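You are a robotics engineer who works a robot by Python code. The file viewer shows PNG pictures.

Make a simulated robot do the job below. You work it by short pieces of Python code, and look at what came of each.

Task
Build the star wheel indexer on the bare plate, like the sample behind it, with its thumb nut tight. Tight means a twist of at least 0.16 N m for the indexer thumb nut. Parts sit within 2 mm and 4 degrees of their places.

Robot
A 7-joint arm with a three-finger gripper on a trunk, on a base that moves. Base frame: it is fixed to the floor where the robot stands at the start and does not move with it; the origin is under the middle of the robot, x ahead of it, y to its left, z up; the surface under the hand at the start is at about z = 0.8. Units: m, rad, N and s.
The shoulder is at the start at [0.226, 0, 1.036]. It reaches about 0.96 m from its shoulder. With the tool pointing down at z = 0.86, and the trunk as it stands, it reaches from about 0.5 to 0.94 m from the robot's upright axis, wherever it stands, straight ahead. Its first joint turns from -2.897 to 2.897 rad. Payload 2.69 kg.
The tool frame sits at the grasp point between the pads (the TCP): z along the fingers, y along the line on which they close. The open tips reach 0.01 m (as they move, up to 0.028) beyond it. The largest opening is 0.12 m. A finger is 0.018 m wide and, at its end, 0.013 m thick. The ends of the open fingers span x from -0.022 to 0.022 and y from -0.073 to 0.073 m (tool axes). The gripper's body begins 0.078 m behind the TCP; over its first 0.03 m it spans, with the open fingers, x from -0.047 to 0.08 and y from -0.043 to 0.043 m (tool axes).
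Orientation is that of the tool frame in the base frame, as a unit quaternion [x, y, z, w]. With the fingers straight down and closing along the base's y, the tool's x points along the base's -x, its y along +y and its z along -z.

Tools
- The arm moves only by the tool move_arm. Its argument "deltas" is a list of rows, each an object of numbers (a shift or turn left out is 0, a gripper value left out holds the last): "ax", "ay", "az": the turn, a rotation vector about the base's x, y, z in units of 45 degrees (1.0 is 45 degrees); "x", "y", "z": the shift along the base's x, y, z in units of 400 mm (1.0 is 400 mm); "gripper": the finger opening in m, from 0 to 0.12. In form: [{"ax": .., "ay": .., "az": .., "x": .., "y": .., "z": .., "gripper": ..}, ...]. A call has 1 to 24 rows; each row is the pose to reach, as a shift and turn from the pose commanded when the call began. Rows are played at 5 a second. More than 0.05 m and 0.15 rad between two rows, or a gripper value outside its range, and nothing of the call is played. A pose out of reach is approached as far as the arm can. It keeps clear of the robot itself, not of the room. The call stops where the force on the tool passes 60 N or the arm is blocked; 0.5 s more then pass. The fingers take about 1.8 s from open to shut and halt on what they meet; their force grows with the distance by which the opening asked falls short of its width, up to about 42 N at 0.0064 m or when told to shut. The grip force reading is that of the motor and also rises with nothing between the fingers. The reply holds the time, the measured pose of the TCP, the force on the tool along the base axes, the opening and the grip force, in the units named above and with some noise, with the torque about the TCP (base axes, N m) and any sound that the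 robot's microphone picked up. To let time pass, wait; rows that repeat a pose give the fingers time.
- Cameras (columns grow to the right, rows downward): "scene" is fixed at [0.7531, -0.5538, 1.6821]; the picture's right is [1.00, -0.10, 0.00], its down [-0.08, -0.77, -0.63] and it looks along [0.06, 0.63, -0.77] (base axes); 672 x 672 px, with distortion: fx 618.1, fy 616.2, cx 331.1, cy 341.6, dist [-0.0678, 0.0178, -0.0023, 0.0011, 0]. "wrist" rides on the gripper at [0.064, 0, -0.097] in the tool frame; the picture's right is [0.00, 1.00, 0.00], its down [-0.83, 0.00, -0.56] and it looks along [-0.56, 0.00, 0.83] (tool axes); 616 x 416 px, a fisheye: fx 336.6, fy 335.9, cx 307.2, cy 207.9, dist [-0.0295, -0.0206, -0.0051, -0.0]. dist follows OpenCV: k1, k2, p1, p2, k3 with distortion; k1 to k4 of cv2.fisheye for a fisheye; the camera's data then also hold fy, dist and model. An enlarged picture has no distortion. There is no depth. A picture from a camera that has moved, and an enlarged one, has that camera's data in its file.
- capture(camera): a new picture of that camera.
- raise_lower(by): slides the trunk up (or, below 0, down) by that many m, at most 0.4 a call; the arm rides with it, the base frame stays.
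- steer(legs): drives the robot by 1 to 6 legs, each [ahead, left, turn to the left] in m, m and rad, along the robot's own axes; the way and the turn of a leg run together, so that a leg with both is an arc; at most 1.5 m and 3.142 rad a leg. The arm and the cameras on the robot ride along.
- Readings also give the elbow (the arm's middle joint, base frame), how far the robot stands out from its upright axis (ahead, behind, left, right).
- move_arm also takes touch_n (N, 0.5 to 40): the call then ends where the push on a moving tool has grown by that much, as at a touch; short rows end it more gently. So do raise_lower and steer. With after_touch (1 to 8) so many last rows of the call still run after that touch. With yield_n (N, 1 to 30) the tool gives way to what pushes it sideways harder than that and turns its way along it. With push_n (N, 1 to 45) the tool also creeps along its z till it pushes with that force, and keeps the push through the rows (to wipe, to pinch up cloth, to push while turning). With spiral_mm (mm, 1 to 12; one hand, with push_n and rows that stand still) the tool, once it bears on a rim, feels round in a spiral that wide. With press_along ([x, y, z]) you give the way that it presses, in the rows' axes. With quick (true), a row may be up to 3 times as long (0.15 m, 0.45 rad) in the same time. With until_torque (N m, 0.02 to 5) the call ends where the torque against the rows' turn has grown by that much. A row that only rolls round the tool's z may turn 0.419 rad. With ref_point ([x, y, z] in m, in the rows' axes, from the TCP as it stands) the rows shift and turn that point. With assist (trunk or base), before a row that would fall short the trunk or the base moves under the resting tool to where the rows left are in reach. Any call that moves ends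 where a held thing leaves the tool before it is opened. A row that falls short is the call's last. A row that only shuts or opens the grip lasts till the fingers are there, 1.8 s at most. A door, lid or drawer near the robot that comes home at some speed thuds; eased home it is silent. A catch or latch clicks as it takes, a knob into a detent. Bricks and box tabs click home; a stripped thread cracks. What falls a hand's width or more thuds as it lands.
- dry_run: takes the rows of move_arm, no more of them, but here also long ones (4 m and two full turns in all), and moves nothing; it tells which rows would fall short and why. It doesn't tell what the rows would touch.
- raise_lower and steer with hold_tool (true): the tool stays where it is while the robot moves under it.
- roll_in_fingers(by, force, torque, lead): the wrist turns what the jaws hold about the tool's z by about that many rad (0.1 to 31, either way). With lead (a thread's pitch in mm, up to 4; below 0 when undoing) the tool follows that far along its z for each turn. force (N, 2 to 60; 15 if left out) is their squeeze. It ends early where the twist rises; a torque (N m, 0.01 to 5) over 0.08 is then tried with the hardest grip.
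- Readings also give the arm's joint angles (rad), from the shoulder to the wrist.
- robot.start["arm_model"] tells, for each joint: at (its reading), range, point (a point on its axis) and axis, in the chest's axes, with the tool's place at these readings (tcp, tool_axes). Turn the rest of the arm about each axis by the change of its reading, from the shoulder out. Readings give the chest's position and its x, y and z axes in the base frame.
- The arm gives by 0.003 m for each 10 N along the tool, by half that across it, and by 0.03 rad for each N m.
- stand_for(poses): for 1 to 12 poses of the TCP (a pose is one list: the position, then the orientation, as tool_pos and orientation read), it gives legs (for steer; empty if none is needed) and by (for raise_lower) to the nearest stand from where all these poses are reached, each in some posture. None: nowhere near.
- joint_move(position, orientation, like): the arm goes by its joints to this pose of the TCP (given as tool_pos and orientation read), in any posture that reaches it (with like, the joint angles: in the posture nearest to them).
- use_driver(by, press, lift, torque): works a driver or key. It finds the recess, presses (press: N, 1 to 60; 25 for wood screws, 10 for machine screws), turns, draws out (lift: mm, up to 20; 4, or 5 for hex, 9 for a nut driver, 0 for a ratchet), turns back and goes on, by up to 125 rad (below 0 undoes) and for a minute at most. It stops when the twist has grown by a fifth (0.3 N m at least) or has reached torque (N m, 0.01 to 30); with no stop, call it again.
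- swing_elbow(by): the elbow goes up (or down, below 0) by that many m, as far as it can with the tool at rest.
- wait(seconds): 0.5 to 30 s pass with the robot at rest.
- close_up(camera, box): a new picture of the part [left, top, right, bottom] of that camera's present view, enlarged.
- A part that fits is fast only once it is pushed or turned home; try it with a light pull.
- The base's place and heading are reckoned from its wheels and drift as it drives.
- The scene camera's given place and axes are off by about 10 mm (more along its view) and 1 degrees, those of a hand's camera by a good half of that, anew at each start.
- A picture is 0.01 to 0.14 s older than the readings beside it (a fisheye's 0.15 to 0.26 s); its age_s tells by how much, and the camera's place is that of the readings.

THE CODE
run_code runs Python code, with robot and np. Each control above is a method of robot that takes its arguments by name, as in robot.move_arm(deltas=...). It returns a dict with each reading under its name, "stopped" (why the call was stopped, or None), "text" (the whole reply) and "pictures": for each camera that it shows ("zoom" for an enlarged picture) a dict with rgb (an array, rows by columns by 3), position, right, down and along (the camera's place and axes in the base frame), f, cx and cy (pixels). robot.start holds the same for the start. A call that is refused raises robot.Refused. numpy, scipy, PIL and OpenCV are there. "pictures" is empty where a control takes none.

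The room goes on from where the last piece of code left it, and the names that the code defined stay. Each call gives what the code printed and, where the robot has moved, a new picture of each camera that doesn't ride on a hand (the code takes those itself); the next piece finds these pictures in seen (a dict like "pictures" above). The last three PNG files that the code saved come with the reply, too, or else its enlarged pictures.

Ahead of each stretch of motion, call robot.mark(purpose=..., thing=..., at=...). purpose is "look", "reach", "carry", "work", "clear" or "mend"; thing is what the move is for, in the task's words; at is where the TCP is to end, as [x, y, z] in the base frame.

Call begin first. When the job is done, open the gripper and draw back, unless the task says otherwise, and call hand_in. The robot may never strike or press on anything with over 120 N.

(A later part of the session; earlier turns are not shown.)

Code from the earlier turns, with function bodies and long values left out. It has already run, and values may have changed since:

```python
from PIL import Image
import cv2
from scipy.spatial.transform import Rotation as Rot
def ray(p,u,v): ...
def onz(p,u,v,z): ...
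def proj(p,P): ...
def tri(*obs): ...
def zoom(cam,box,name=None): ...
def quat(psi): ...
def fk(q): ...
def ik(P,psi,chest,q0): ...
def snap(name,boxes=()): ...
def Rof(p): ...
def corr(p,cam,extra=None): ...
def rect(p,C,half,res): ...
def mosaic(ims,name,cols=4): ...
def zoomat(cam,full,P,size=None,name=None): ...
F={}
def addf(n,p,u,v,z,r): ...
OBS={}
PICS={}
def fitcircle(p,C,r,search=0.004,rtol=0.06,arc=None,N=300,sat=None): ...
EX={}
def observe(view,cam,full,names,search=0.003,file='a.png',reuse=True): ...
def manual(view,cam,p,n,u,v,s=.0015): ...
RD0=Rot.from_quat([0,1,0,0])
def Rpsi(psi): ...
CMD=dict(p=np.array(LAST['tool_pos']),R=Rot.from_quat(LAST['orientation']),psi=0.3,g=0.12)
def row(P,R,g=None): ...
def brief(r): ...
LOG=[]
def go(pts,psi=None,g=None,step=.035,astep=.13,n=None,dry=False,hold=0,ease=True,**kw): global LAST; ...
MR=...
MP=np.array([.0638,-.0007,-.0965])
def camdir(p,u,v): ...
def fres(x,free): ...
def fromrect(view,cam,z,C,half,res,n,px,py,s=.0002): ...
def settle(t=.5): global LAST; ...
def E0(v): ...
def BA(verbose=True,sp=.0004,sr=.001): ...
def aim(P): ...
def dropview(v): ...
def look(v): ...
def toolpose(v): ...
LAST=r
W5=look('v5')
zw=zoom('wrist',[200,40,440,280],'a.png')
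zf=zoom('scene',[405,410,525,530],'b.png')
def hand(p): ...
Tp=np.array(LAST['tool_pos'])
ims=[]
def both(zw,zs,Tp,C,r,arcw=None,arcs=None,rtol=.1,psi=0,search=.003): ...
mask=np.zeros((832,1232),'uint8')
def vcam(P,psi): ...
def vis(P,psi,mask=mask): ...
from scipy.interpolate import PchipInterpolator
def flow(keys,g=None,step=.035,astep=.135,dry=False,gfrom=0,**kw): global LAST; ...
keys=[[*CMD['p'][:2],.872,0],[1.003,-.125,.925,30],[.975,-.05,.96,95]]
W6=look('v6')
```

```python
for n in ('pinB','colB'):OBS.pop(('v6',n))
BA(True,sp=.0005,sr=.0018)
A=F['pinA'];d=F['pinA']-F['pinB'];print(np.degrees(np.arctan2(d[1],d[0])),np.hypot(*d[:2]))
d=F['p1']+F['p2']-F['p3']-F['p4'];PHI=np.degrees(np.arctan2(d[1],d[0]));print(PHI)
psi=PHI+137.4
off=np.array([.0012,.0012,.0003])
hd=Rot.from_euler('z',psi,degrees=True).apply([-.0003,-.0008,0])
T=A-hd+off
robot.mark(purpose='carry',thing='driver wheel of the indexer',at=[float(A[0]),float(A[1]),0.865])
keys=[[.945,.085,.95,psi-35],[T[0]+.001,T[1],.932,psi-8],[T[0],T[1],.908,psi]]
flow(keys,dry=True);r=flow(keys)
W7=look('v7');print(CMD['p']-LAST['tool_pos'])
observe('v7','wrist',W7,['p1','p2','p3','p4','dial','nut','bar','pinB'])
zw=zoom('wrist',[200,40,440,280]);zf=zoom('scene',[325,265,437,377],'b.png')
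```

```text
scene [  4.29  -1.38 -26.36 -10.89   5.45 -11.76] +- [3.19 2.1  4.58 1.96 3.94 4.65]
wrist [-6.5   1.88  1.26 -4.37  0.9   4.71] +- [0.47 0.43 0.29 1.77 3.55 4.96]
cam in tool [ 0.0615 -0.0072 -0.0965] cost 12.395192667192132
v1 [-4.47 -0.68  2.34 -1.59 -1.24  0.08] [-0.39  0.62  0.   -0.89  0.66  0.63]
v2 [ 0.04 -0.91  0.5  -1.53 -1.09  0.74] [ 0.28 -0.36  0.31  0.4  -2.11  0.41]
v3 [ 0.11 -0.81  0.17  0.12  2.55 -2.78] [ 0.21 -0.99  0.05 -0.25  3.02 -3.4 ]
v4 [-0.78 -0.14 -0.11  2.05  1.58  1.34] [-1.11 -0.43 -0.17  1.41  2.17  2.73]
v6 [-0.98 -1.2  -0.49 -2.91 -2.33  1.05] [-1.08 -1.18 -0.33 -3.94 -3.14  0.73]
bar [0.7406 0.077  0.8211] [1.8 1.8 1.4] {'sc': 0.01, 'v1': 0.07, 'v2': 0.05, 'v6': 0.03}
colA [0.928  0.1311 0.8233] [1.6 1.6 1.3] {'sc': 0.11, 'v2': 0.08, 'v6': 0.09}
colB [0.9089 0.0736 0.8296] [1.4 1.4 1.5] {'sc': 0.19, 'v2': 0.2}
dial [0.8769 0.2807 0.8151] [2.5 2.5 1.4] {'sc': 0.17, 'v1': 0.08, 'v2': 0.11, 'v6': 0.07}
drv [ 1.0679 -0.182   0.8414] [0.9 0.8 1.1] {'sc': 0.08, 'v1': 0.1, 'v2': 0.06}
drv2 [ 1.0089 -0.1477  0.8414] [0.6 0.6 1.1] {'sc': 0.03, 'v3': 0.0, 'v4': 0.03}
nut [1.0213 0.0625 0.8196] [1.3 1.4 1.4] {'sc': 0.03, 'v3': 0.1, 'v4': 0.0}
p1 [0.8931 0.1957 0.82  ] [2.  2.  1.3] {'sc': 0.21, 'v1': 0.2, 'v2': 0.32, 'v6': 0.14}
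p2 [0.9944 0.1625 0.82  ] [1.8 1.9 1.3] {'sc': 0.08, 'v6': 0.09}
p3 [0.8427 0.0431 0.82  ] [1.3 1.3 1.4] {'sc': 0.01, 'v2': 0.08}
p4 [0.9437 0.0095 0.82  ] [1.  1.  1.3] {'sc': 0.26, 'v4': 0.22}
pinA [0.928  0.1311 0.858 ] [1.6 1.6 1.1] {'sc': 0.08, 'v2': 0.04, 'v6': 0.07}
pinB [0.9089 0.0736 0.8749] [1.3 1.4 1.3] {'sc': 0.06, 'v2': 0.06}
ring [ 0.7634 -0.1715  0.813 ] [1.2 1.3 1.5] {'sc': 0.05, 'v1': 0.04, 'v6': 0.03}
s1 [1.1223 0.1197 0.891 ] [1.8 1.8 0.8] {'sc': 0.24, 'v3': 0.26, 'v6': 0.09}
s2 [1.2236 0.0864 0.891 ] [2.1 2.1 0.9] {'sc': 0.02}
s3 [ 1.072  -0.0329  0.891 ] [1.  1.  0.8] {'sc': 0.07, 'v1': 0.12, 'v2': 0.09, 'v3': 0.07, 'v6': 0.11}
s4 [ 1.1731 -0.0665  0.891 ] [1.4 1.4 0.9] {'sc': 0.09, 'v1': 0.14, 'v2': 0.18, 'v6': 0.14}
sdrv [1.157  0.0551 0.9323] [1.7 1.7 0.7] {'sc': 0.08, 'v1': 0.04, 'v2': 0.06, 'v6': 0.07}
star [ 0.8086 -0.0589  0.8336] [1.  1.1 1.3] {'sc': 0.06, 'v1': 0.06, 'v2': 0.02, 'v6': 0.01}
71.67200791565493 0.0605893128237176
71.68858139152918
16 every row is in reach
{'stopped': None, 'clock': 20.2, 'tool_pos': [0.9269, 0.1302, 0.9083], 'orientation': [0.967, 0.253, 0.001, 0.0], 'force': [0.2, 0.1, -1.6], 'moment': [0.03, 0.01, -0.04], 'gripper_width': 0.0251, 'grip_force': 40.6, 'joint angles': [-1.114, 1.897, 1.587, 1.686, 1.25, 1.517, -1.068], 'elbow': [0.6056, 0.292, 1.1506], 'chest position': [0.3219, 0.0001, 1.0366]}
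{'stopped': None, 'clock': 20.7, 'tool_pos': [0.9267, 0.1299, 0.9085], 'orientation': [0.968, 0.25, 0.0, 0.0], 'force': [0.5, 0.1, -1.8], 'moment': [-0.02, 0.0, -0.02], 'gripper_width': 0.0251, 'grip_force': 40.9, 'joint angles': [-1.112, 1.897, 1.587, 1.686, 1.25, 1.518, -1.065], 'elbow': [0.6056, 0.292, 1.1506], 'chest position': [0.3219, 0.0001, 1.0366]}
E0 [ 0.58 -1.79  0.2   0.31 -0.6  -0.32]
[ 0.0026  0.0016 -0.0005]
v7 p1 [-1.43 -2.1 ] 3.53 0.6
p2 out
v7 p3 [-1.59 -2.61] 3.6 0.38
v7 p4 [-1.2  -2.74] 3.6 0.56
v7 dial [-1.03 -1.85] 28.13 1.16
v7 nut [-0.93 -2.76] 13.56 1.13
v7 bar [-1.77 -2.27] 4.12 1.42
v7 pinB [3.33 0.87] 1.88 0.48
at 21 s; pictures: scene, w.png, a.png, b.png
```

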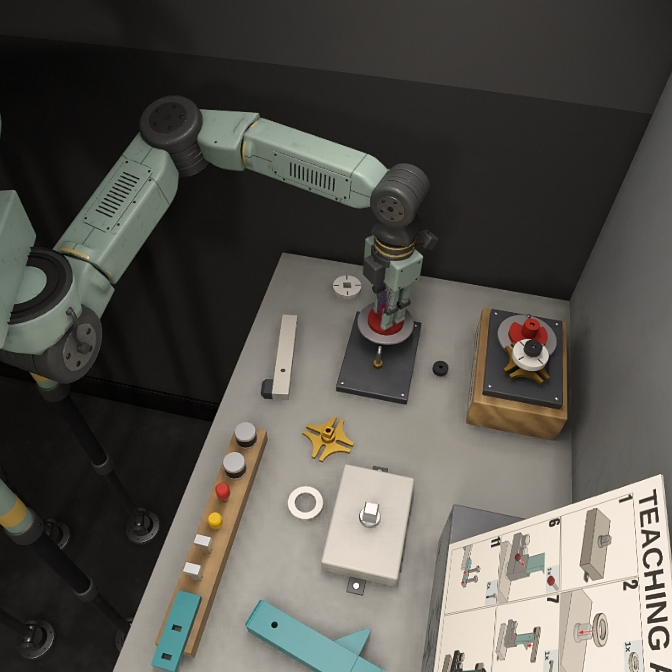

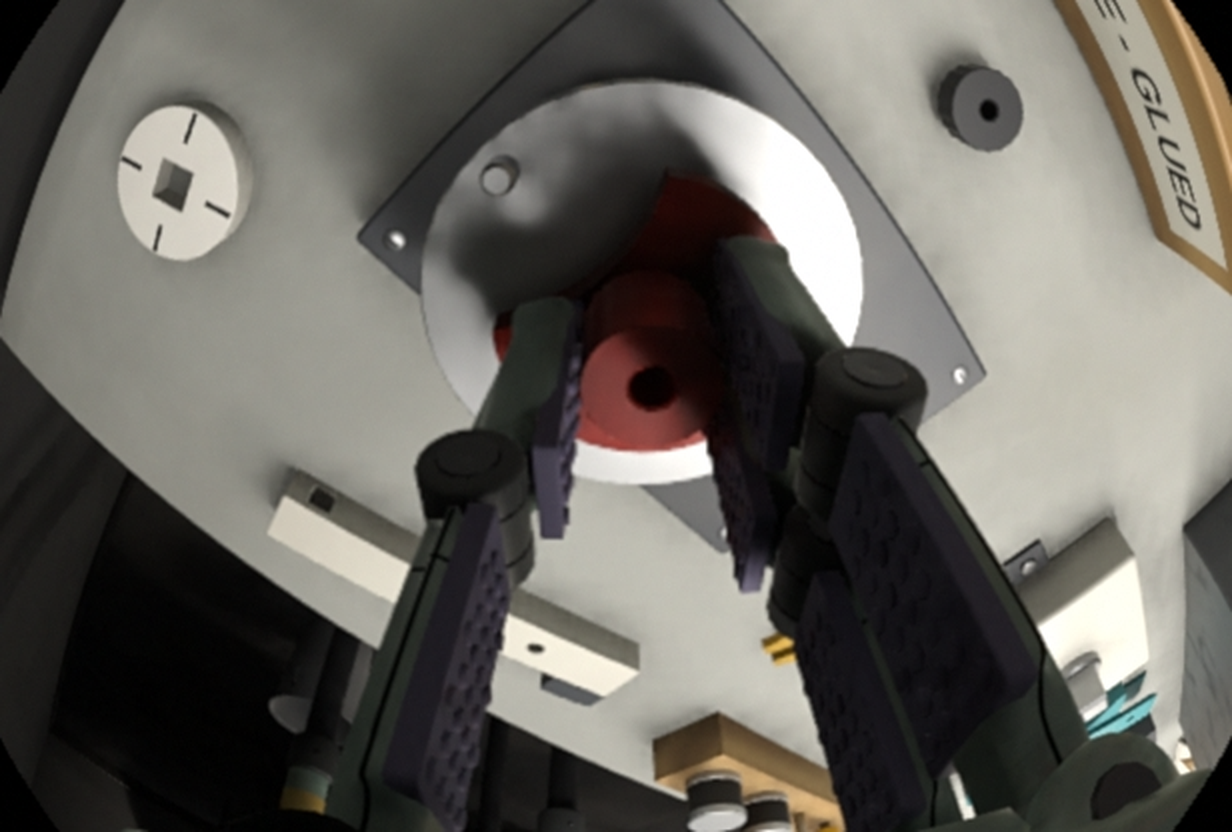

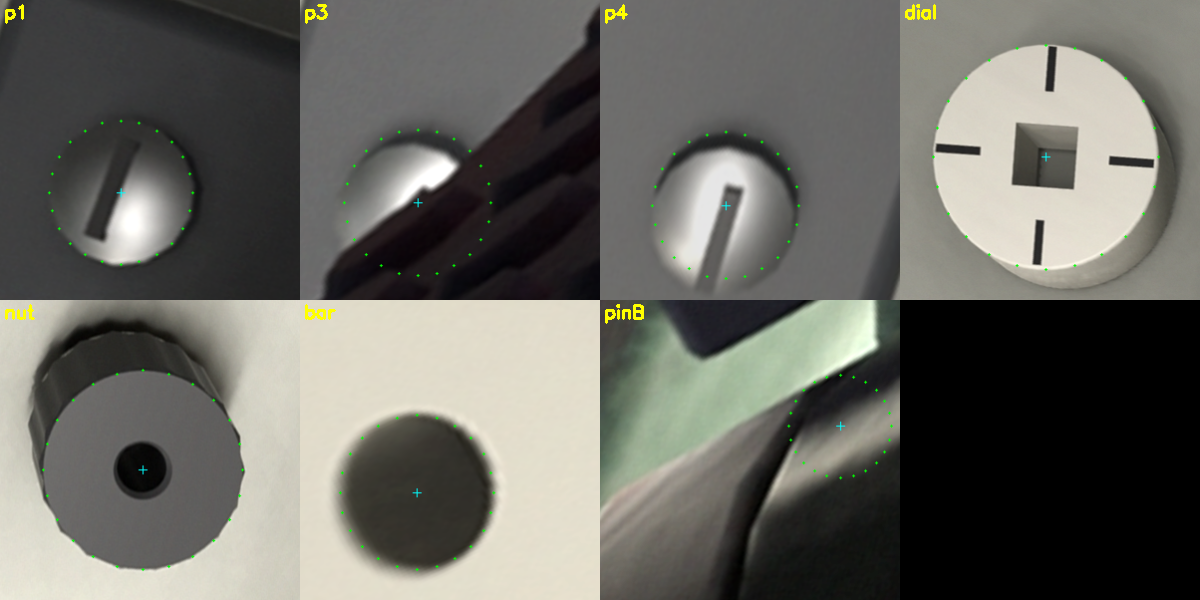

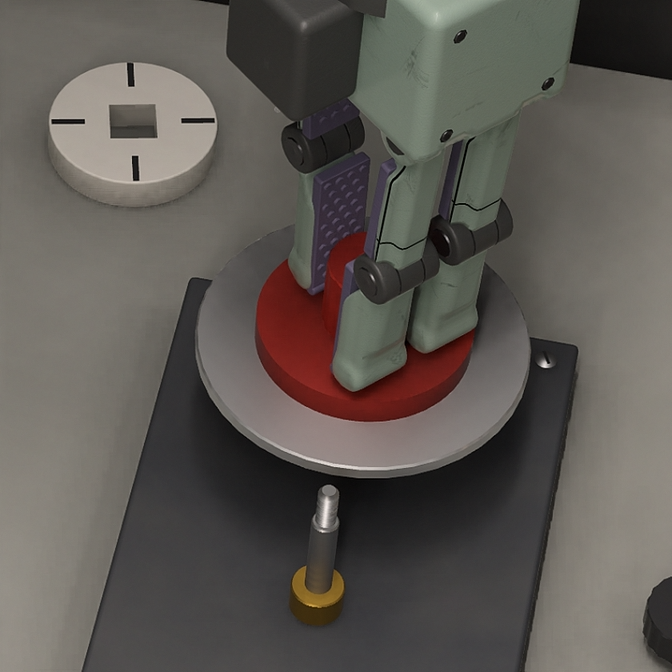

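```python
for n in ('pinB','p3'):OBS.pop(('v7',n))
BA(False,sp=.0007,sr=.0018)
observe('v7','wrist',W7,['p1','p4','dial','nut','bar'])
BA(True,sp=.0007,sr=.0018)
Tp,Rt=toolpose('v7');print('tool',Tp,LAST['tool_pos'],(Rot.from_matrix(Rt)*RD0.inv()).as_euler('ZYX',degrees=True))
ims=[]
for C,r,aw,as_ in [([0,0,-.0052],.0042,None,None),([0,0,-.034],.0485,np.r_[105:270:2,-15:15:2],np.r_[130:400:3]),([0,0,-.026],.032,np.r_[130:170:1,-15:15:1,-88:-75:1],np.r_[130:340:2])]:
    P,rr,sc,v=fitcircle(hand(zw),np.array(C),r,.003,.04,aw);ims.append(v)
    Pw=Rt@RD0.as_matrix().T@P+Tp
    P2,r2,sc,v=fitcircle(corr(zf,'scene'),Pw,r,.003,.03,as_);ims.append(v)
    X,e=tri((corr(zf,'scene'),*proj(corr(zf,'scene'),P2)[0]),(corr(zw,'wrist',EX['v7']),*proj(corr(zw,'wrist',EX['v7']),Pw)[0]))
    print((P*1000).round(2),rr,Pw,P2,r2,'tri',X,e)
mosaic(ims,'a.png');print(F['pinA'])
```

```text
scene [  6.03  -1.04 -23.02 -11.27   4.   -13.17] +- [2.44 1.65 3.29 1.48 2.58 3.14]
wrist [-6.54  1.82  1.22 -3.95  2.16  2.96] +- [0.51 0.47 0.32 1.32 2.29 3.33]
cam in tool [ 0.0616 -0.0072 -0.0965] cost 12.959369967604836
v7 p1 [-0.17  0.04] 3.5 0.6
v7 p4 [-0.14 -0.88] 3.51 0.6
v7 dial [0.03 0.01] 27.96 1.16
v7 nut [-0.01 -0.  ] 13.45 1.13
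v7 bar [0.   0.01] 4.09 1.43
scene [  5.92  -0.52 -22.9  -10.74   4.14 -13.18] +- [2.45 1.65 3.3  1.48 2.58 3.15]
wrist [-6.52  1.77  1.19 -4.26  2.08  2.89] +- [0.51 0.47 0.32 1.33 2.28 3.34]
cam in tool [ 0.0616 -0.0072 -0.0965] cost 13.576606844176151
v1 [-2.77 -0.67  1.37 -1.31 -1.3  -0.19] [-0.39  0.62  0.   -0.89  0.66  0.63]
v2 [ 0.8  -1.42 -0.06 -1.3  -1.17  0.48] [ 0.28 -0.36  0.31  0.4  -2.11  0.41]
v3 [ 0.06 -0.65  0.35  0.33  2.63 -2.82] [ 0.21 -0.99  0.05 -0.25  3.02 -3.4 ]
v4 [-0.67 -0.19  0.19  2.25  1.55  1.16] [-1.11 -0.43 -0.17  1.41  2.17  2.73]
v6 [-1.27 -1.34 -0.61 -2.6  -2.16  0.87] [-1.08 -1.18 -0.33 -3.94 -3.14  0.73]
v7 [ 0.64 -1.39 -0.15  1.02 -0.47  0.4 ] [ 0.58 -1.79  0.2   0.31 -0.6  -0.32]
bar [0.7411 0.0754 0.8222] [1.1 1.1 1. ] {'sc': 0.02, 'v1': 0.07, 'v2': 0.05, 'v6': 0.04, 'v7': 0.01}
colA [0.9276 0.1296 0.8244] [0.8 0.9 1. ] {'sc': 0.11, 'v2': 0.07, 'v6': 0.08}
colB [0.9087 0.0723 0.8306] [0.7 0.9 1.3] {'sc': 0.19, 'v2': 0.19}
dial [0.8764 0.2784 0.8162] [1.3 1.4 1. ] {'sc': 0.18, 'v1': 0.09, 'v2': 0.11, 'v6': 0.05, 'v7': 0.03}
drv [ 1.0674 -0.1817  0.8423] [0.8 0.8 0.9] {'sc': 0.08, 'v1': 0.1, 'v2': 0.06}
drv2 [ 1.0086 -0.1477  0.8423] [0.6 0.6 0.9] {'sc': 0.03, 'v3': 0.01, 'v4': 0.04}
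nut [1.0205 0.0615 0.8207] [0.6 0.6 0.9] {'sc': 0.01, 'v3': 0.11, 'v4': 0.01, 'v7': 0.02}
p1 [0.8926 0.1936 0.8213] [1.  1.  0.9] {'sc': 0.19, 'v1': 0.27, 'v2': 0.36, 'v6': 0.05, 'v7': 0.15}
p2 [0.9935 0.1607 0.8213] [0.9 1.  0.9] {'sc': 0.07, 'v6': 0.07}
p3 [0.8427 0.0417 0.8213] [0.7 0.7 0.9] {'sc': 0.02, 'v2': 0.13}
p4 [0.9434 0.0083 0.8214] [0.5 0.5 0.9] {'sc': 0.3, 'v4': 0.19, 'v7': 0.16}
pinA [0.9275 0.1296 0.8589] [0.8 0.9 0.8] {'sc': 0.08, 'v2': 0.04, 'v6': 0.07}
pinB [0.9087 0.0724 0.8757] [0.7 0.9 1.1] {'sc': 0.06, 'v2': 0.06}
ring [ 0.7643 -0.1719  0.814 ] [1. 1. 1.] {'sc': 0.05, 'v1': 0.04, 'v6': 0.04}
s1 [1.1209 0.1187 0.8917] [0.9 1.  0.7] {'sc': 0.21, 'v3': 0.27, 'v6': 0.11}
s2 [1.2218 0.0857 0.8917] [1.2 1.3 0.7] {'sc': 0.02}
s3 [ 1.0712 -0.0333  0.8916] [0.6 0.6 0.7] {'sc': 0.08, 'v1': 0.13, 'v2': 0.11, 'v3': 0.05, 'v6': 0.1}
s4 [ 1.1719 -0.0666  0.8917] [0.9 0.9 0.7] {'sc': 0.09, 'v1': 0.14, 'v2': 0.18, 'v6': 0.13}
sdrv [1.1556 0.0544 0.9328] [0.9 1.  0.7] {'sc': 0.08, 'v1': 0.05, 'v2': 0.06, 'v6': 0.07}
star [ 0.809  -0.0597  0.8345] [0.8 0.7 0.9] {'sc': 0.06, 'v1': 0.06, 'v2': 0.02, 'v6': 0.01}
tool [0.9268 0.1303 0.9081] [0.9267, 0.1299, 0.9085] [-150.9965    0.0136   -0.0394]
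[ 0.76  0.06 -5.2 ] 0.004222313411598149 [0.9261 0.1299 0.9029] [0.9235 0.1308 0.9029] 0.004269293896367002 tri [0.9246 0.1303 0.9025] [0.0013, 0.0013]
[ -1.38  -0.31 -34.  ] 0.04843242166696023 [0.9278 0.1313 0.8741] [0.927  0.1288 0.8741] 0.04926132462716533 tri [0.9272 0.1307 0.8721] [0.0002, 0.0002]
[ -0.87  -0.06 -26.  ] 0.031879271923229424 [0.9275 0.1308 0.8821] [0.9271 0.1304 0.8821] 0.03203678784519577 tri [0.9273 0.1307 0.8817] [0.0, 0.0]
[0.9275 0.1296 0.8589]
at 21 s; pictures: a.png
```

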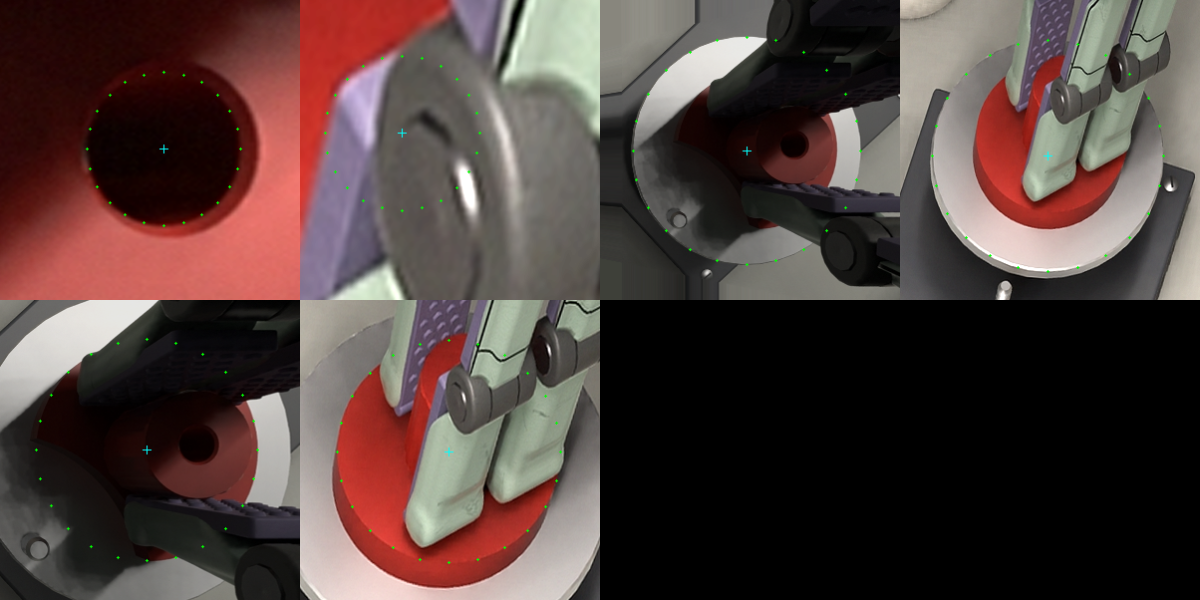

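```python
T=CMD['p']+[.0002,-.001,0];CMDP=T.copy()
rows=[row([T[0],T[1],z],CMD['R']) for z in (.904,.900,.896,.89,.882,.874,.869,.867,.865,.8635)]
r=robot.move_arm(deltas=rows,touch_n=7);LAST=r;print(r['text'])
zf=zoom('scene',[325,280,437,392],'b.png')
```

```text
clock: 22.1
tool_pos: [0.9278, 0.1293, 0.8987]
orientation: [0.968, 0.25, 0.001, 0.0]
force: [0.0, -0.5, -2.5]
moment: [-0.05, -0.03, -0.02]
gripper_width: 0.0251
grip_force: 40.8
joint angles: [-1.107, 1.887, 1.6, 1.688, 1.262, 1.506, -1.066]
elbow: [0.606, 0.2912, 1.1462]
joints allow a turn about the tool's z of: [4.014, -1.92]
trunk travel left (down, up): [-0.614, -0.001]
robot x, y, heading: [0.1946, -0.0005, 0.003]
stands out: [0.815, 0.306, 0.366, 0.306]
chest position: [0.3218, 0.0, 1.0365]
chest axes: [[1.0, 0.0051, 0.0001], [-0.0051, 1.0, 0.0], [-0.0001, 0.0, 1.0]]
stopped in row 5: the force on the tool changed by as much as was asked; the commanded pose now lies on the row's line, as far along as the tool got
at 22 s; pictures: scene, b.png
```

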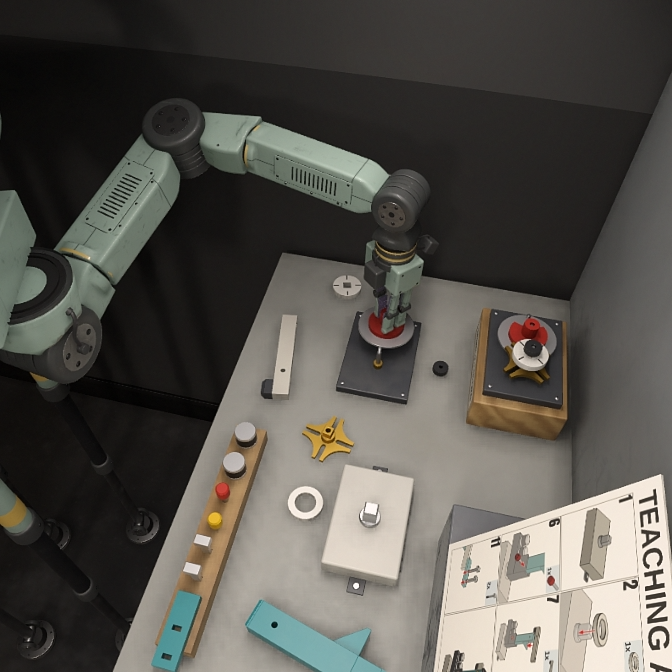

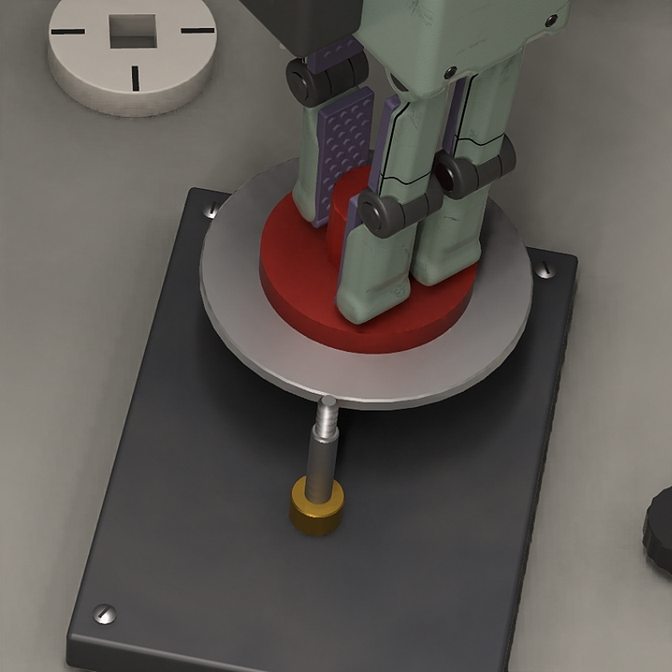

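```python
CMD['p']=np.r_[CMDP[:2],LAST['tool_pos'][2]]
W8=look('v8');observe('v8','wrist',W8,['p1','p4','dial','nut','bar'],file='c.png')
BA(['pinA'],sp=.0007,sr=.0018)
zw=zoom('wrist',[200,40,440,280]);zf=zoom('scene',[325,275,437,387])
def drvpos(view,zw,zf):
    global ims
    Tp,Rt=toolpose(view);print('tool',Tp,LAST['tool_pos'],(Rot.from_matrix(Rt)*RD0.inv()).as_euler('ZYX',degrees=True))
    ims=[]
    for C,r,aw,as_ in [([0,0,-.0039],.0042,None,None),([0,0,-.0355],.0485,np.r_[105:270:2,-15:15:2],np.r_[130:400:3]),([0,0,-.0263],.032,np.r_[130:170:1,-15:15:1,-88:-75:1],np.r_[130:340:2]),([-.032,-.029,-.0263],.0025,None,None)]:
        P,rr,sc,v=fitcircle(hand(zw),np.array(C),r,.003,.04,aw,N=500);ims.append(v)
        Pw=Rt@RD0.as_matrix().T@P+Tp
        P2,r2,sc,v=fitcircle(corr(zf,'scene'),Pw,r,.003,.03,as_,N=500);ims.append(v)
        X,e=tri((corr(zf,'scene'),*proj(corr(zf,'scene'),P2)[0]),(corr(zw,'wrist',EX[view]),*proj(corr(zw,'wrist',EX[view]),Pw)[0]))
        print((P*1000).round(2),round(rr,5),Pw,P2,round(r2,5),'tri',X,e)
    mosaic([ims[i] for i in (0,2,3,4,5,6)],'a.png',3);print(F['pinA'])
drvpos('v8',zw,zf)
```

```text
{'stopped': None, 'clock': 22.6, 'tool_pos': [0.9284, 0.13, 0.899], 'orientation': [0.968, 0.25, 0.0, 0.0], 'force': [1.3, -0.7, -2.2], 'moment': [0.0, 0.02, 0.02], 'gripper_width': 0.0251, 'grip_force': 40.6, 'joint angles': [-1.11, 1.887, 1.6, 1.691, 1.26, 1.504, -1.068], 'elbow': [0.6031, 0.2928, 1.1483], 'chest position': [0.3219, 0.0001, 1.0366]}
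E0 [ 0.48 -0.09  0.7  -0.66  0.43 -2.79]
v8 p1 [0.49 0.58] 3.51 0.59
v8 p4 [0.61 0.33] 3.48 0.59
v8 dial [0.71 0.3 ] 27.89 1.18
v8 nut [0.47 0.45] 13.43 1.13
v8 bar [0.55 0.39] 4.09 1.41
scene [  5.61  -0.64 -23.38 -10.77   4.45 -12.91] +- [2.37 1.53 3.13 1.35 2.44 2.96]
wrist [-6.53  1.81  1.21 -4.21  1.67  3.18] +- [0.51 0.46 0.32 1.21 2.14 3.12]
cam in tool [ 0.0616 -0.0072 -0.0965] cost 14.22707003707862
v1 [-3.05 -0.63  1.49 -1.2  -1.39 -0.13] [-0.39  0.62  0.   -0.89  0.66  0.63]
v2 [ 0.68 -1.32  0.   -1.18 -1.24  0.53] [ 0.28 -0.36  0.31  0.4  -2.11  0.41]
v3 [ 0.07 -0.67  0.34  0.32  2.61 -2.78] [ 0.21 -0.99  0.05 -0.25  3.02 -3.4 ]
v4 [-0.68 -0.16  0.15  2.24  1.56  1.21] [-1.11 -0.43 -0.17  1.41  2.17  2.73]
v6 [-1.23 -1.35 -0.61 -2.63 -2.09  0.89] [-1.08 -1.18 -0.33 -3.94 -3.14  0.73]
v7 [ 0.88 -1.19 -0.23  1.05 -0.42  0.42] [ 0.58 -1.79  0.2   0.31 -0.6  -0.32]
v8 [ 0.15 -0.3   0.71 -0.43  0.33 -2.55] [ 0.48 -0.09  0.7  -0.66  0.43 -2.79]
pinA [0.9276 0.1298 0.8588] [0.7 0.8 0.8] {'sc': 0.08, 'v2': 0.04, 'v6': 0.07}
tool [0.9281 0.1298 0.899 ] [0.9284, 0.13, 0.899] [-151.0243    0.0113   -0.0087]
[ 0.03 -0.1  -3.9 ] 0.00416 [0.928  0.1299 0.8951] [0.931  0.1276 0.8951] 0.00426 tri [0.9296 0.1291 0.8949] [0.0018, 0.0018]
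[ -0.28  -0.2  -35.5 ] 0.04903 [0.9282 0.1301 0.8635] [0.9272 0.1271 0.8635] 0.04953 tri [0.9275 0.1293 0.861 ] [0.0002, 0.0002]
[ -0.47  -0.05 -26.3 ] 0.03201 [0.9285 0.1301 0.8727] [0.928  0.1304 0.8727] 0.03207 tri [0.9282 0.1302 0.8727] [0.0003, 0.0003]
[-31.75 -28.81 -26.3 ] 0.00254 [0.9419 0.1704 0.8727] [0.9411 0.168  0.8727] 0.00243 tri [0.9414 0.1703 0.8702] [0.0003, 0.0003]
[0.9276 0.1298 0.8588]
at 23 s; pictures: scene, w.png, c.png, a.png
```

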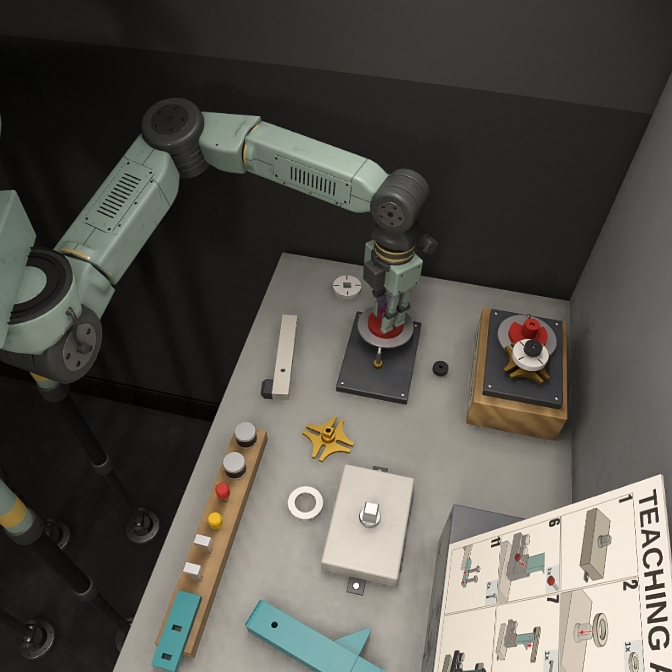

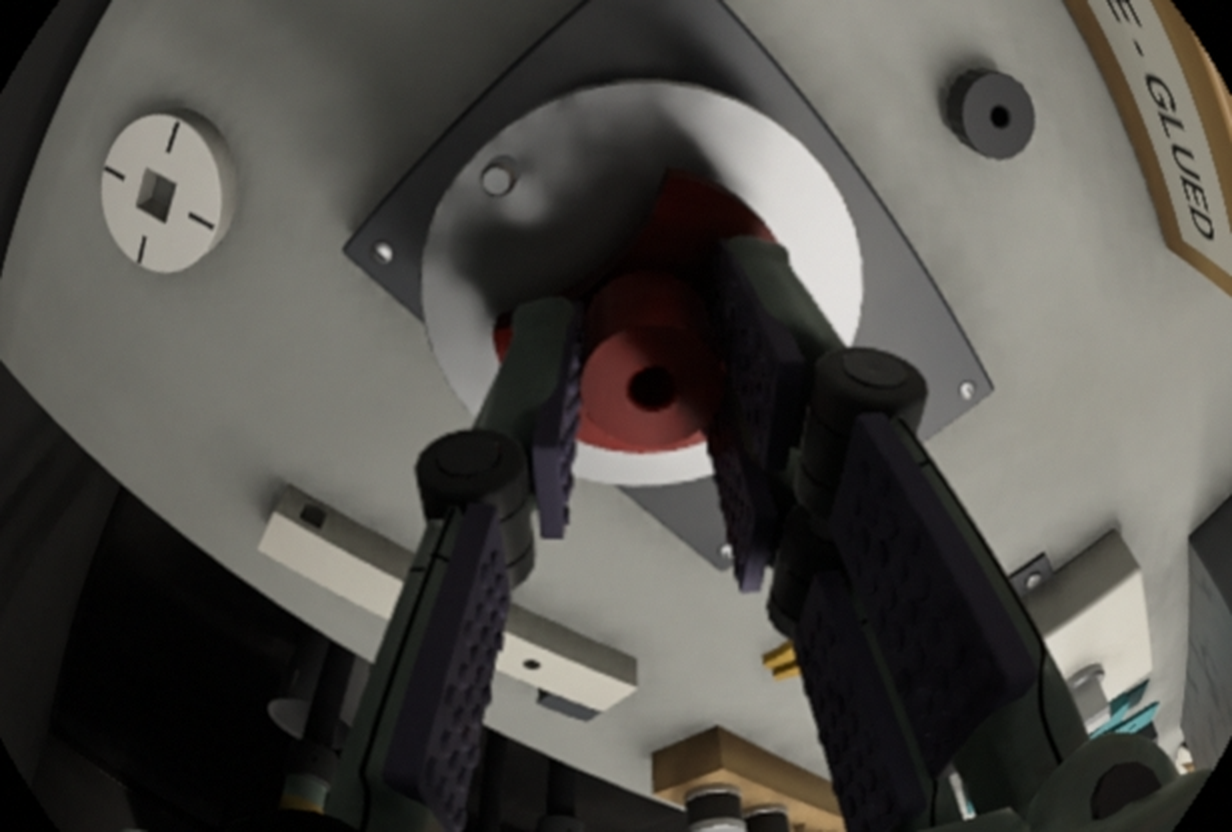

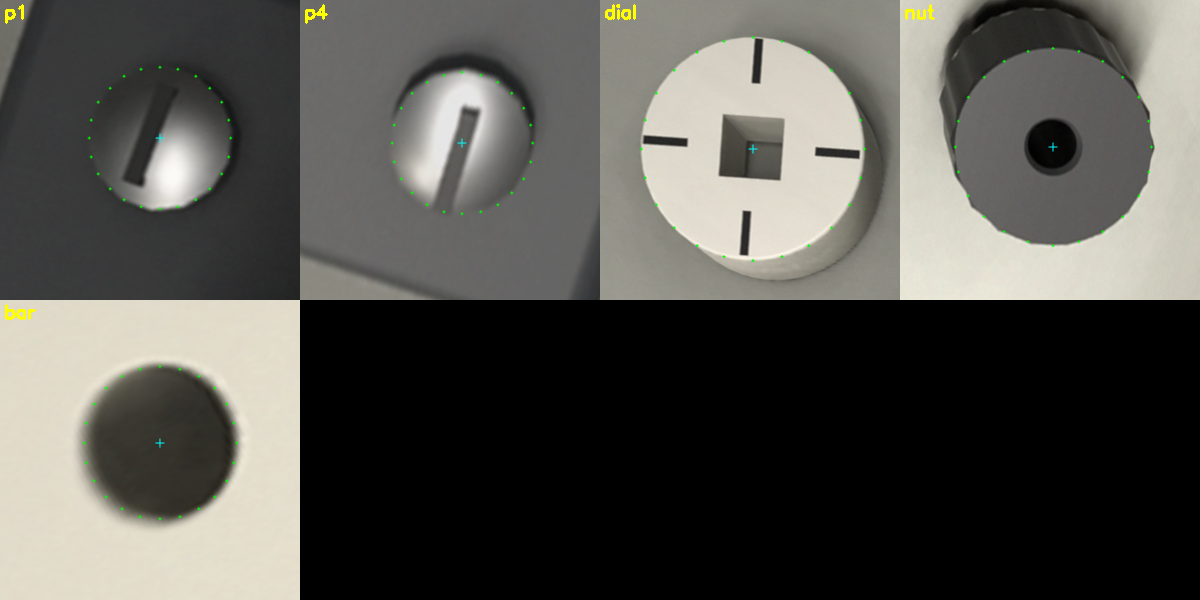

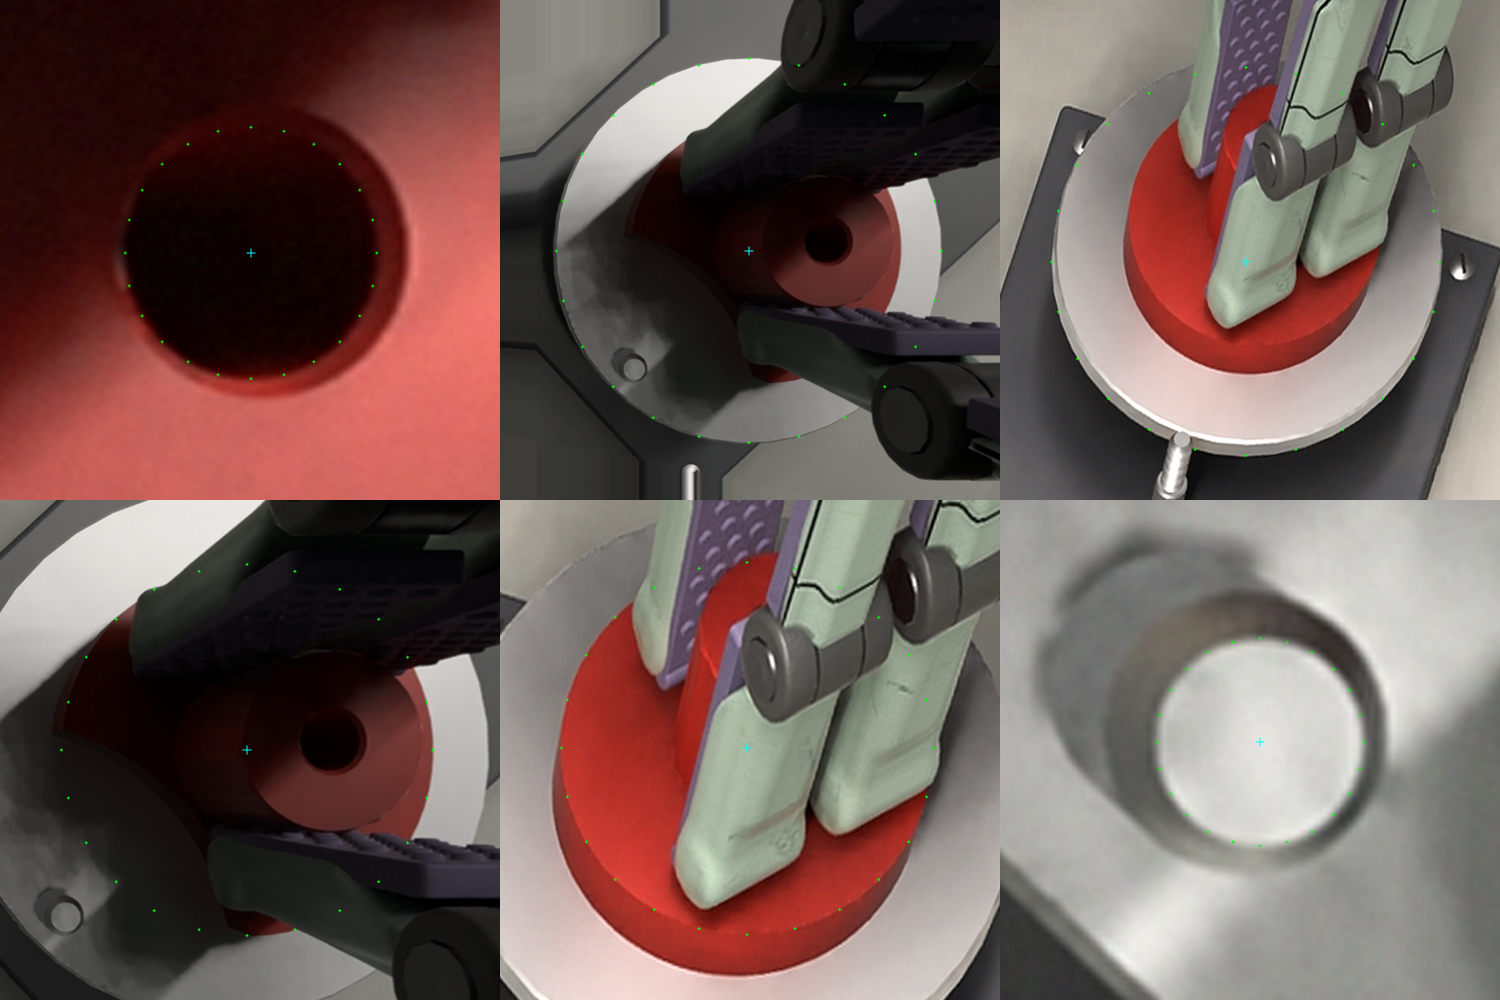

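```python
T=CMD['p']+[-.0005,-.0003,0]
r=robot.move_arm(deltas=[row(T,CMD['R'])]*14,push_n=9);LAST=r;print(r['text'])
CMD['p']=np.r_[T[:2],r['tool_pos'][2]]
zf=zoom('scene',[325,280,437,392],'b.png')
```

```text
clock: 25.6
tool_pos: [0.9265, 0.1299, 0.8649]
orientation: [0.968, 0.25, 0.002, 0.0]
force: [-1.7, -0.7, 8.6]
mean force: [-0.46, -0.11, 0.29]
moment: [0.01, 0.05, -0.01]
gripper_width: 0.0251
grip_force: 40.5
joint angles: [-1.105, 1.847, 1.649, 1.714, 1.311, 1.456, -1.084]
elbow: [0.6066, 0.2934, 1.1328]
joints allow a turn about the tool's z of: [4.014, -1.92]
trunk travel left (down, up): [-0.614, -0.001]
robot x, y, heading: [0.1946, -0.0005, 0.003]
stands out: [0.813, 0.306, 0.369, 0.306]
chest position: [0.3218, 0.0011, 1.0377]
chest axes: [[1.0, 0.0051, 0.0007], [-0.0051, 1.0, 0.0001], [-0.0007, -0.0001, 1.0]]
at 26 s; pictures: scene, b.png
```

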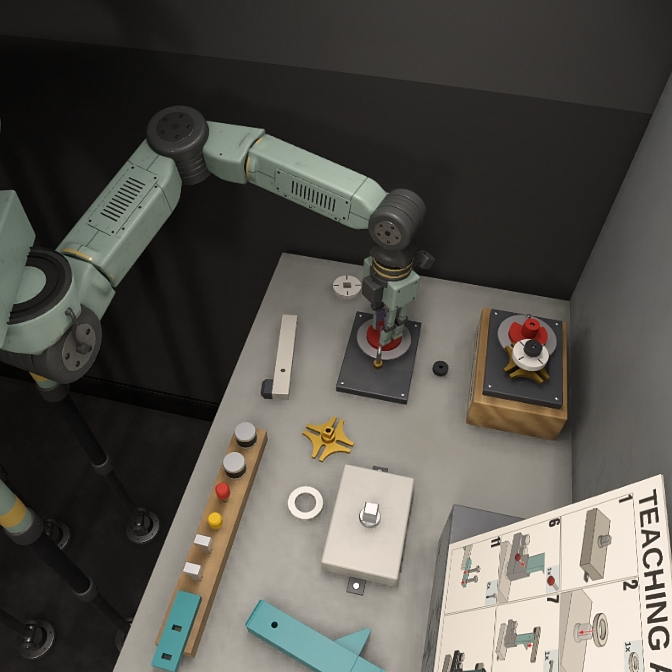

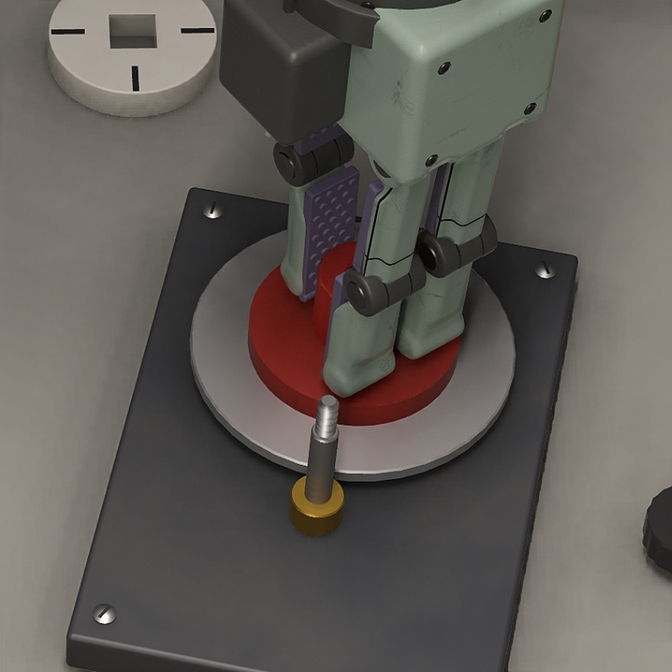

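```python
def staryaw(p,C,name=None):
    im=rect(p,C,.05,.0001).astype(float);m=np.clip((im[...,0]-im[...,2])/(im[...,0]+im[...,2]+10)*4-.6,0,1)
    return im.astype('uint8'),m
im,m=staryaw(corr(PICS[('v2','starbig')],'wrist',EX['v2']),F['star']-[0,0,.0235])
Y,X=np.mgrid[500:-501:-1,-500:501]*.0001;Z=X+1j*Y;w=m*(abs(Z)>.02);c=(w*Z).sum()/w.sum();Z=Z-c;w=m*(abs(Z)>.03)
SY=np.degrees(np.angle((w*(Z/abs(Z))**4).sum())/4)%90;print(c,SY)
Image.fromarray(np.hstack([im,rect(corr(PICS[('sc','star')],'scene'),F['star']-[0,0,.0235],.05,.0001)])).save('c.png')
robot.mark(purpose='clear',thing='driver wheel of the indexer',at=[0.9275,0.1298,0.905])
r=robot.move_arm(deltas=[{'gripper':0.036}]);LAST=r;brief(r)
S=F['star'].copy();psi=180+SY
robot.mark(purpose='reach',thing='star wheel',at=[float(S[0]),float(S[1]),0.846])
r=flow([[*CMD['p'][:2],.895,CMD['psi']],[.905,.095,.925,CMD['psi']+5],[.825,-.035,.91,psi-4],[S[0]+.0015,S[1]+.001,.873,psi]],step=.03)
W9=look('v9');print(CMD['p']-LAST['tool_pos'])
observe('v9','wrist',W9,['star','ring','bar','p3'])
```

```text
(0.00016876753419892444+0.00010028924482944747j) 59.60611461929109
{'stopped': None, 'clock': 27.5, 'tool_pos': [0.9277, 0.1297, 0.8661], 'orientation': [0.968, 0.25, 0.001, 0.001], 'force': [-0.5, 0.1, 0.2], 'moment': [0.0, 0.01, -0.02], 'gripper_width': 0.0355, 'grip_force': 0.0, 'joint angles': [-1.103, 1.847, 1.649, 1.71, 1.309, 1.457, -1.082], 'elbow': [0.6077, 0.2926, 1.1286], 'chest position': [0.3223, 0.0011, 1.0375]}
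{'stopped': None, 'clock': 30.1, 'tool_pos': [0.8103, -0.0583, 0.8686], 'orientation': [0.868, 0.497, 0.0, 0.0], 'force': [0.1, -0.5, -0.5], 'moment': [0.03, -0.02, -0.02], 'gripper_width': 0.0355, 'grip_force': 0.1, 'joint angles': [-0.958, 1.908, 1.548, 2.173, 1.278, 1.4, -2.229], 'elbow': [0.6458, 0.2634, 1.1585], 'chest position': [0.323, -0.0005, 1.0364]}
{'stopped': None, 'clock': 30.6, 'tool_pos': [0.8103, -0.0582, 0.8689], 'orientation': [0.868, 0.497, 0.0, 0.001], 'force': [0.2, 0.0, 0.3], 'moment': [0.0, 0.01, -0.03], 'gripper_width': 0.0355, 'grip_force': 0.0, 'joint angles': [-0.96, 1.908, 1.546, 2.173, 1.278, 1.4, -2.225], 'elbow': [0.6491, 0.2634, 1.1559], 'chest position': [0.3229, -0.0006, 1.0364]}
E0 [-0.    0.44 -1.16  2.08  0.25 -1.89]
[ 0.0002 -0.0003  0.0041]
v9 star [0.5  0.34] 4.54 1.32
v9 ring [0.79 1.24] 16.13 1.36
v9 bar [ 0.79 -0.41] 4.08 1.7
p3 out
at 31 s; pictures: scene, w.png, a.png
```

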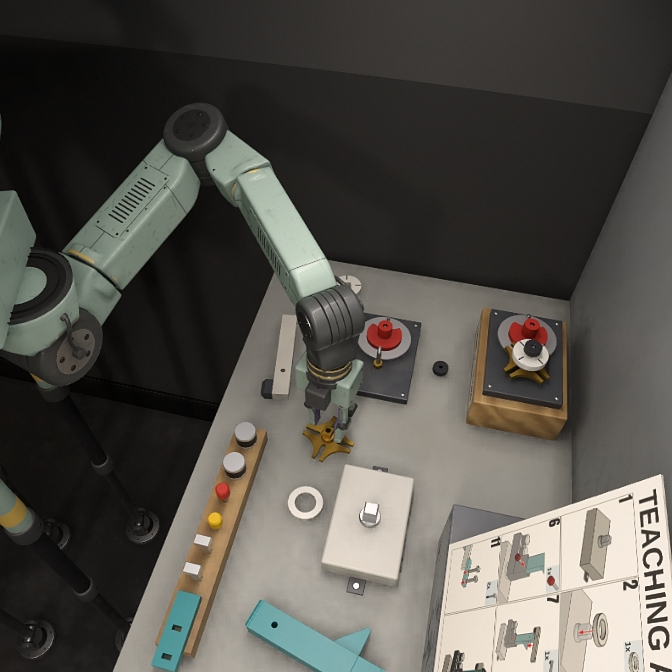

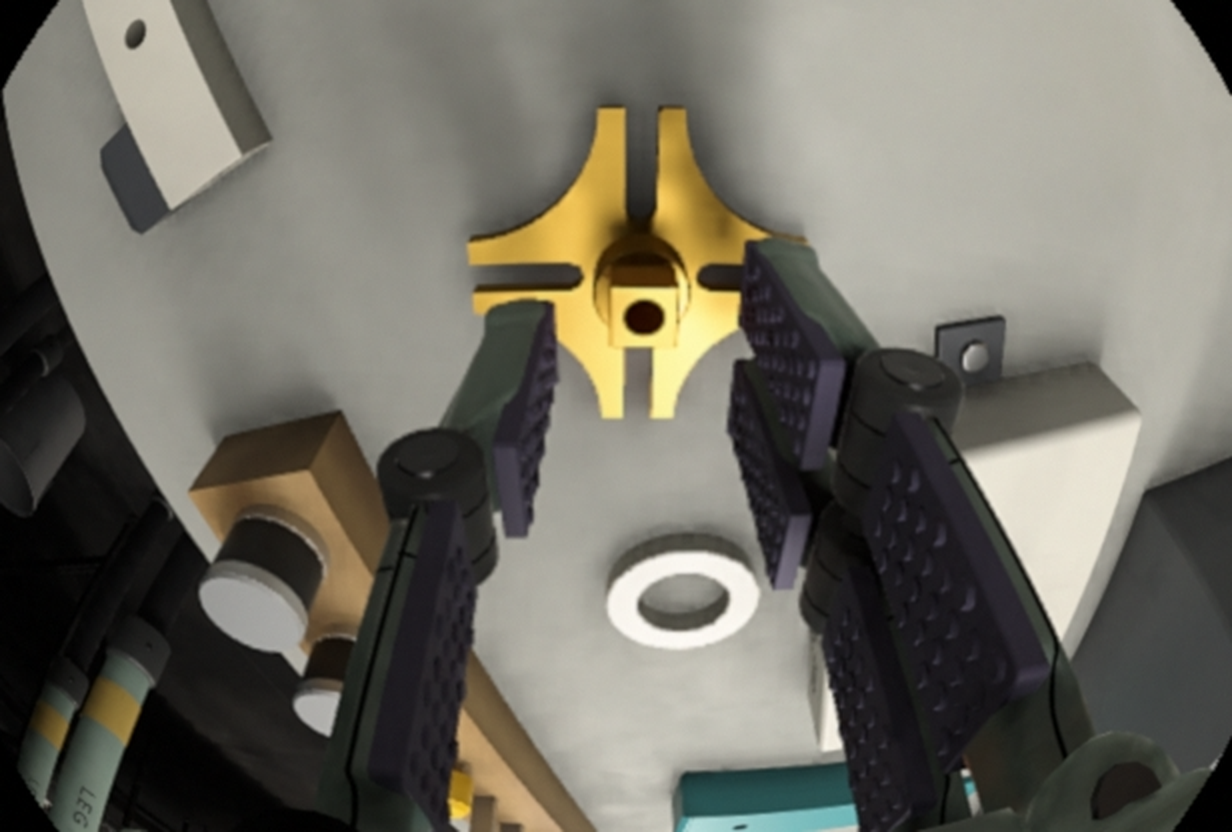

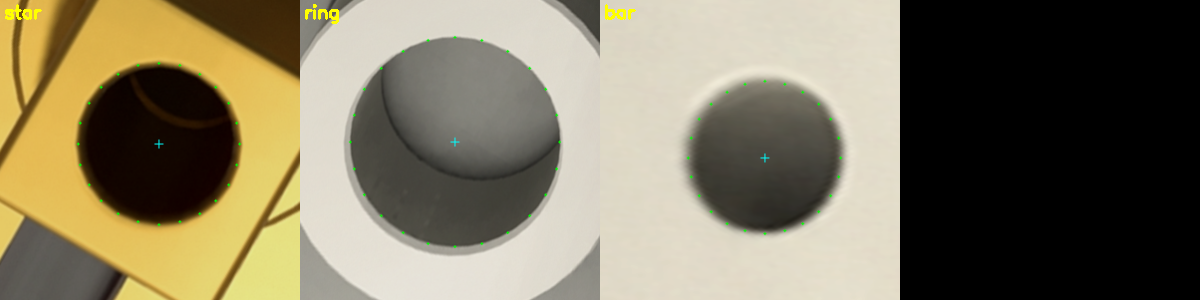

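```python
BA(['star','pinA','pinB','colB','nut','dial'],sp=.0007,sr=.0018)
Tp,Rt=toolpose('v9');print('tool',Tp,LAST['tool_pos'],(Rot.from_matrix(Rt)*RD0.inv()).as_euler('ZYX',degrees=True))
zd=zoom('scene',[325,285,437,397]);zw=zoom('wrist',[225,40,415,230])
a=rect(corr(zd,'scene'),np.r_[F['pinA'][:2],.840],.06,.0002)
ims=[]
cs=corr(PICS[('sc','star')],'scene');cw=corr(zw,'wrist',EX['v9'])
for dz in (0,.012,.0235):
    for c in (cs,cw):
        im=rect(c,F['star']-[0,0,dz],.02,.0001).copy();cv2.circle(im,(200,200),105,(0,255,0),1);cv2.drawMarker(im,(200,200),(0,255,0));ims.append(im)
mosaic([ims[i] for i in (0,2,4,1,3,5)],'b.png',3);Image.fromarray(a).save('a.png')
```

```text
scene [  5.72  -0.26 -23.6  -10.55   4.31 -13.44] +- [2.22 1.45 2.83 1.3  2.33 2.75]
wrist [-6.61  1.81  1.21 -4.45  1.83  2.73] +- [0.47 0.42 0.29 1.12 2.03 2.91]
cam in tool [ 0.0616 -0.0073 -0.0965] cost 14.694900081542603
v1 [-3.04 -0.84  1.35 -0.95 -1.39 -0.11] [-0.39  0.62  0.   -0.89  0.66  0.63]
v2 [ 0.68 -1.41 -0.09 -0.98 -1.18  0.57] [ 0.28 -0.36  0.31  0.4  -2.11  0.41]
v3 [ 0.15 -0.64  0.3   0.31  2.54 -2.82] [ 0.21 -0.99  0.05 -0.25  3.02 -3.4 ]
v4 [-0.64 -0.14  0.09  2.19  1.54  1.13] [-1.11 -0.43 -0.17  1.41  2.17  2.73]
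v6 [-1.25 -1.44 -0.73 -2.64 -2.24  0.94] [-1.08 -1.18 -0.33 -3.94 -3.14  0.73]
v7 [ 0.91 -1.21 -0.33  1.13 -0.67  0.52] [ 0.58 -1.79  0.2   0.31 -0.6  -0.32]
v8 [ 0.18 -0.32  0.61 -0.34  0.07 -2.46] [ 0.48 -0.09  0.7  -0.66  0.43 -2.79]
v9 [-0.16  0.47 -0.56  1.36  0.52 -1.75] [-0.    0.44 -1.16  2.08  0.25 -1.89]
star [ 0.809  -0.0597  0.8341] [0.6 0.6 0.7] {'sc': 0.07, 'v1': 0.06, 'v2': 0.02, 'v6': 0.02, 'v9': 0.02}
pinA [0.9276 0.1298 0.8586] [0.7 0.7 0.7] {'sc': 0.08, 'v2': 0.04, 'v6': 0.07}
pinB [0.9087 0.0725 0.8754] [0.6 0.8 1. ] {'sc': 0.06, 'v2': 0.07}
colB [0.9087 0.0725 0.8303] [0.6 0.8 1.2] {'sc': 0.19, 'v2': 0.19}
nut [1.0207 0.0617 0.8204] [0.5 0.5 0.7] {'sc': 0.02, 'v3': 0.1, 'v4': 0.01, 'v7': 0.02, 'v8': 0.03}
dial [0.8765 0.2788 0.8158] [1.1 1.1 0.8] {'sc': 0.18, 'v1': 0.09, 'v2': 0.11, 'v6': 0.03, 'v7': 0.01, 'v8': 0.04}
tool [ 0.8101 -0.0582  0.8696] [0.8103, -0.0582, 0.8689] [-120.4026   -0.1004    0.1069]
at 31 s; pictures: b.png, a.png
```

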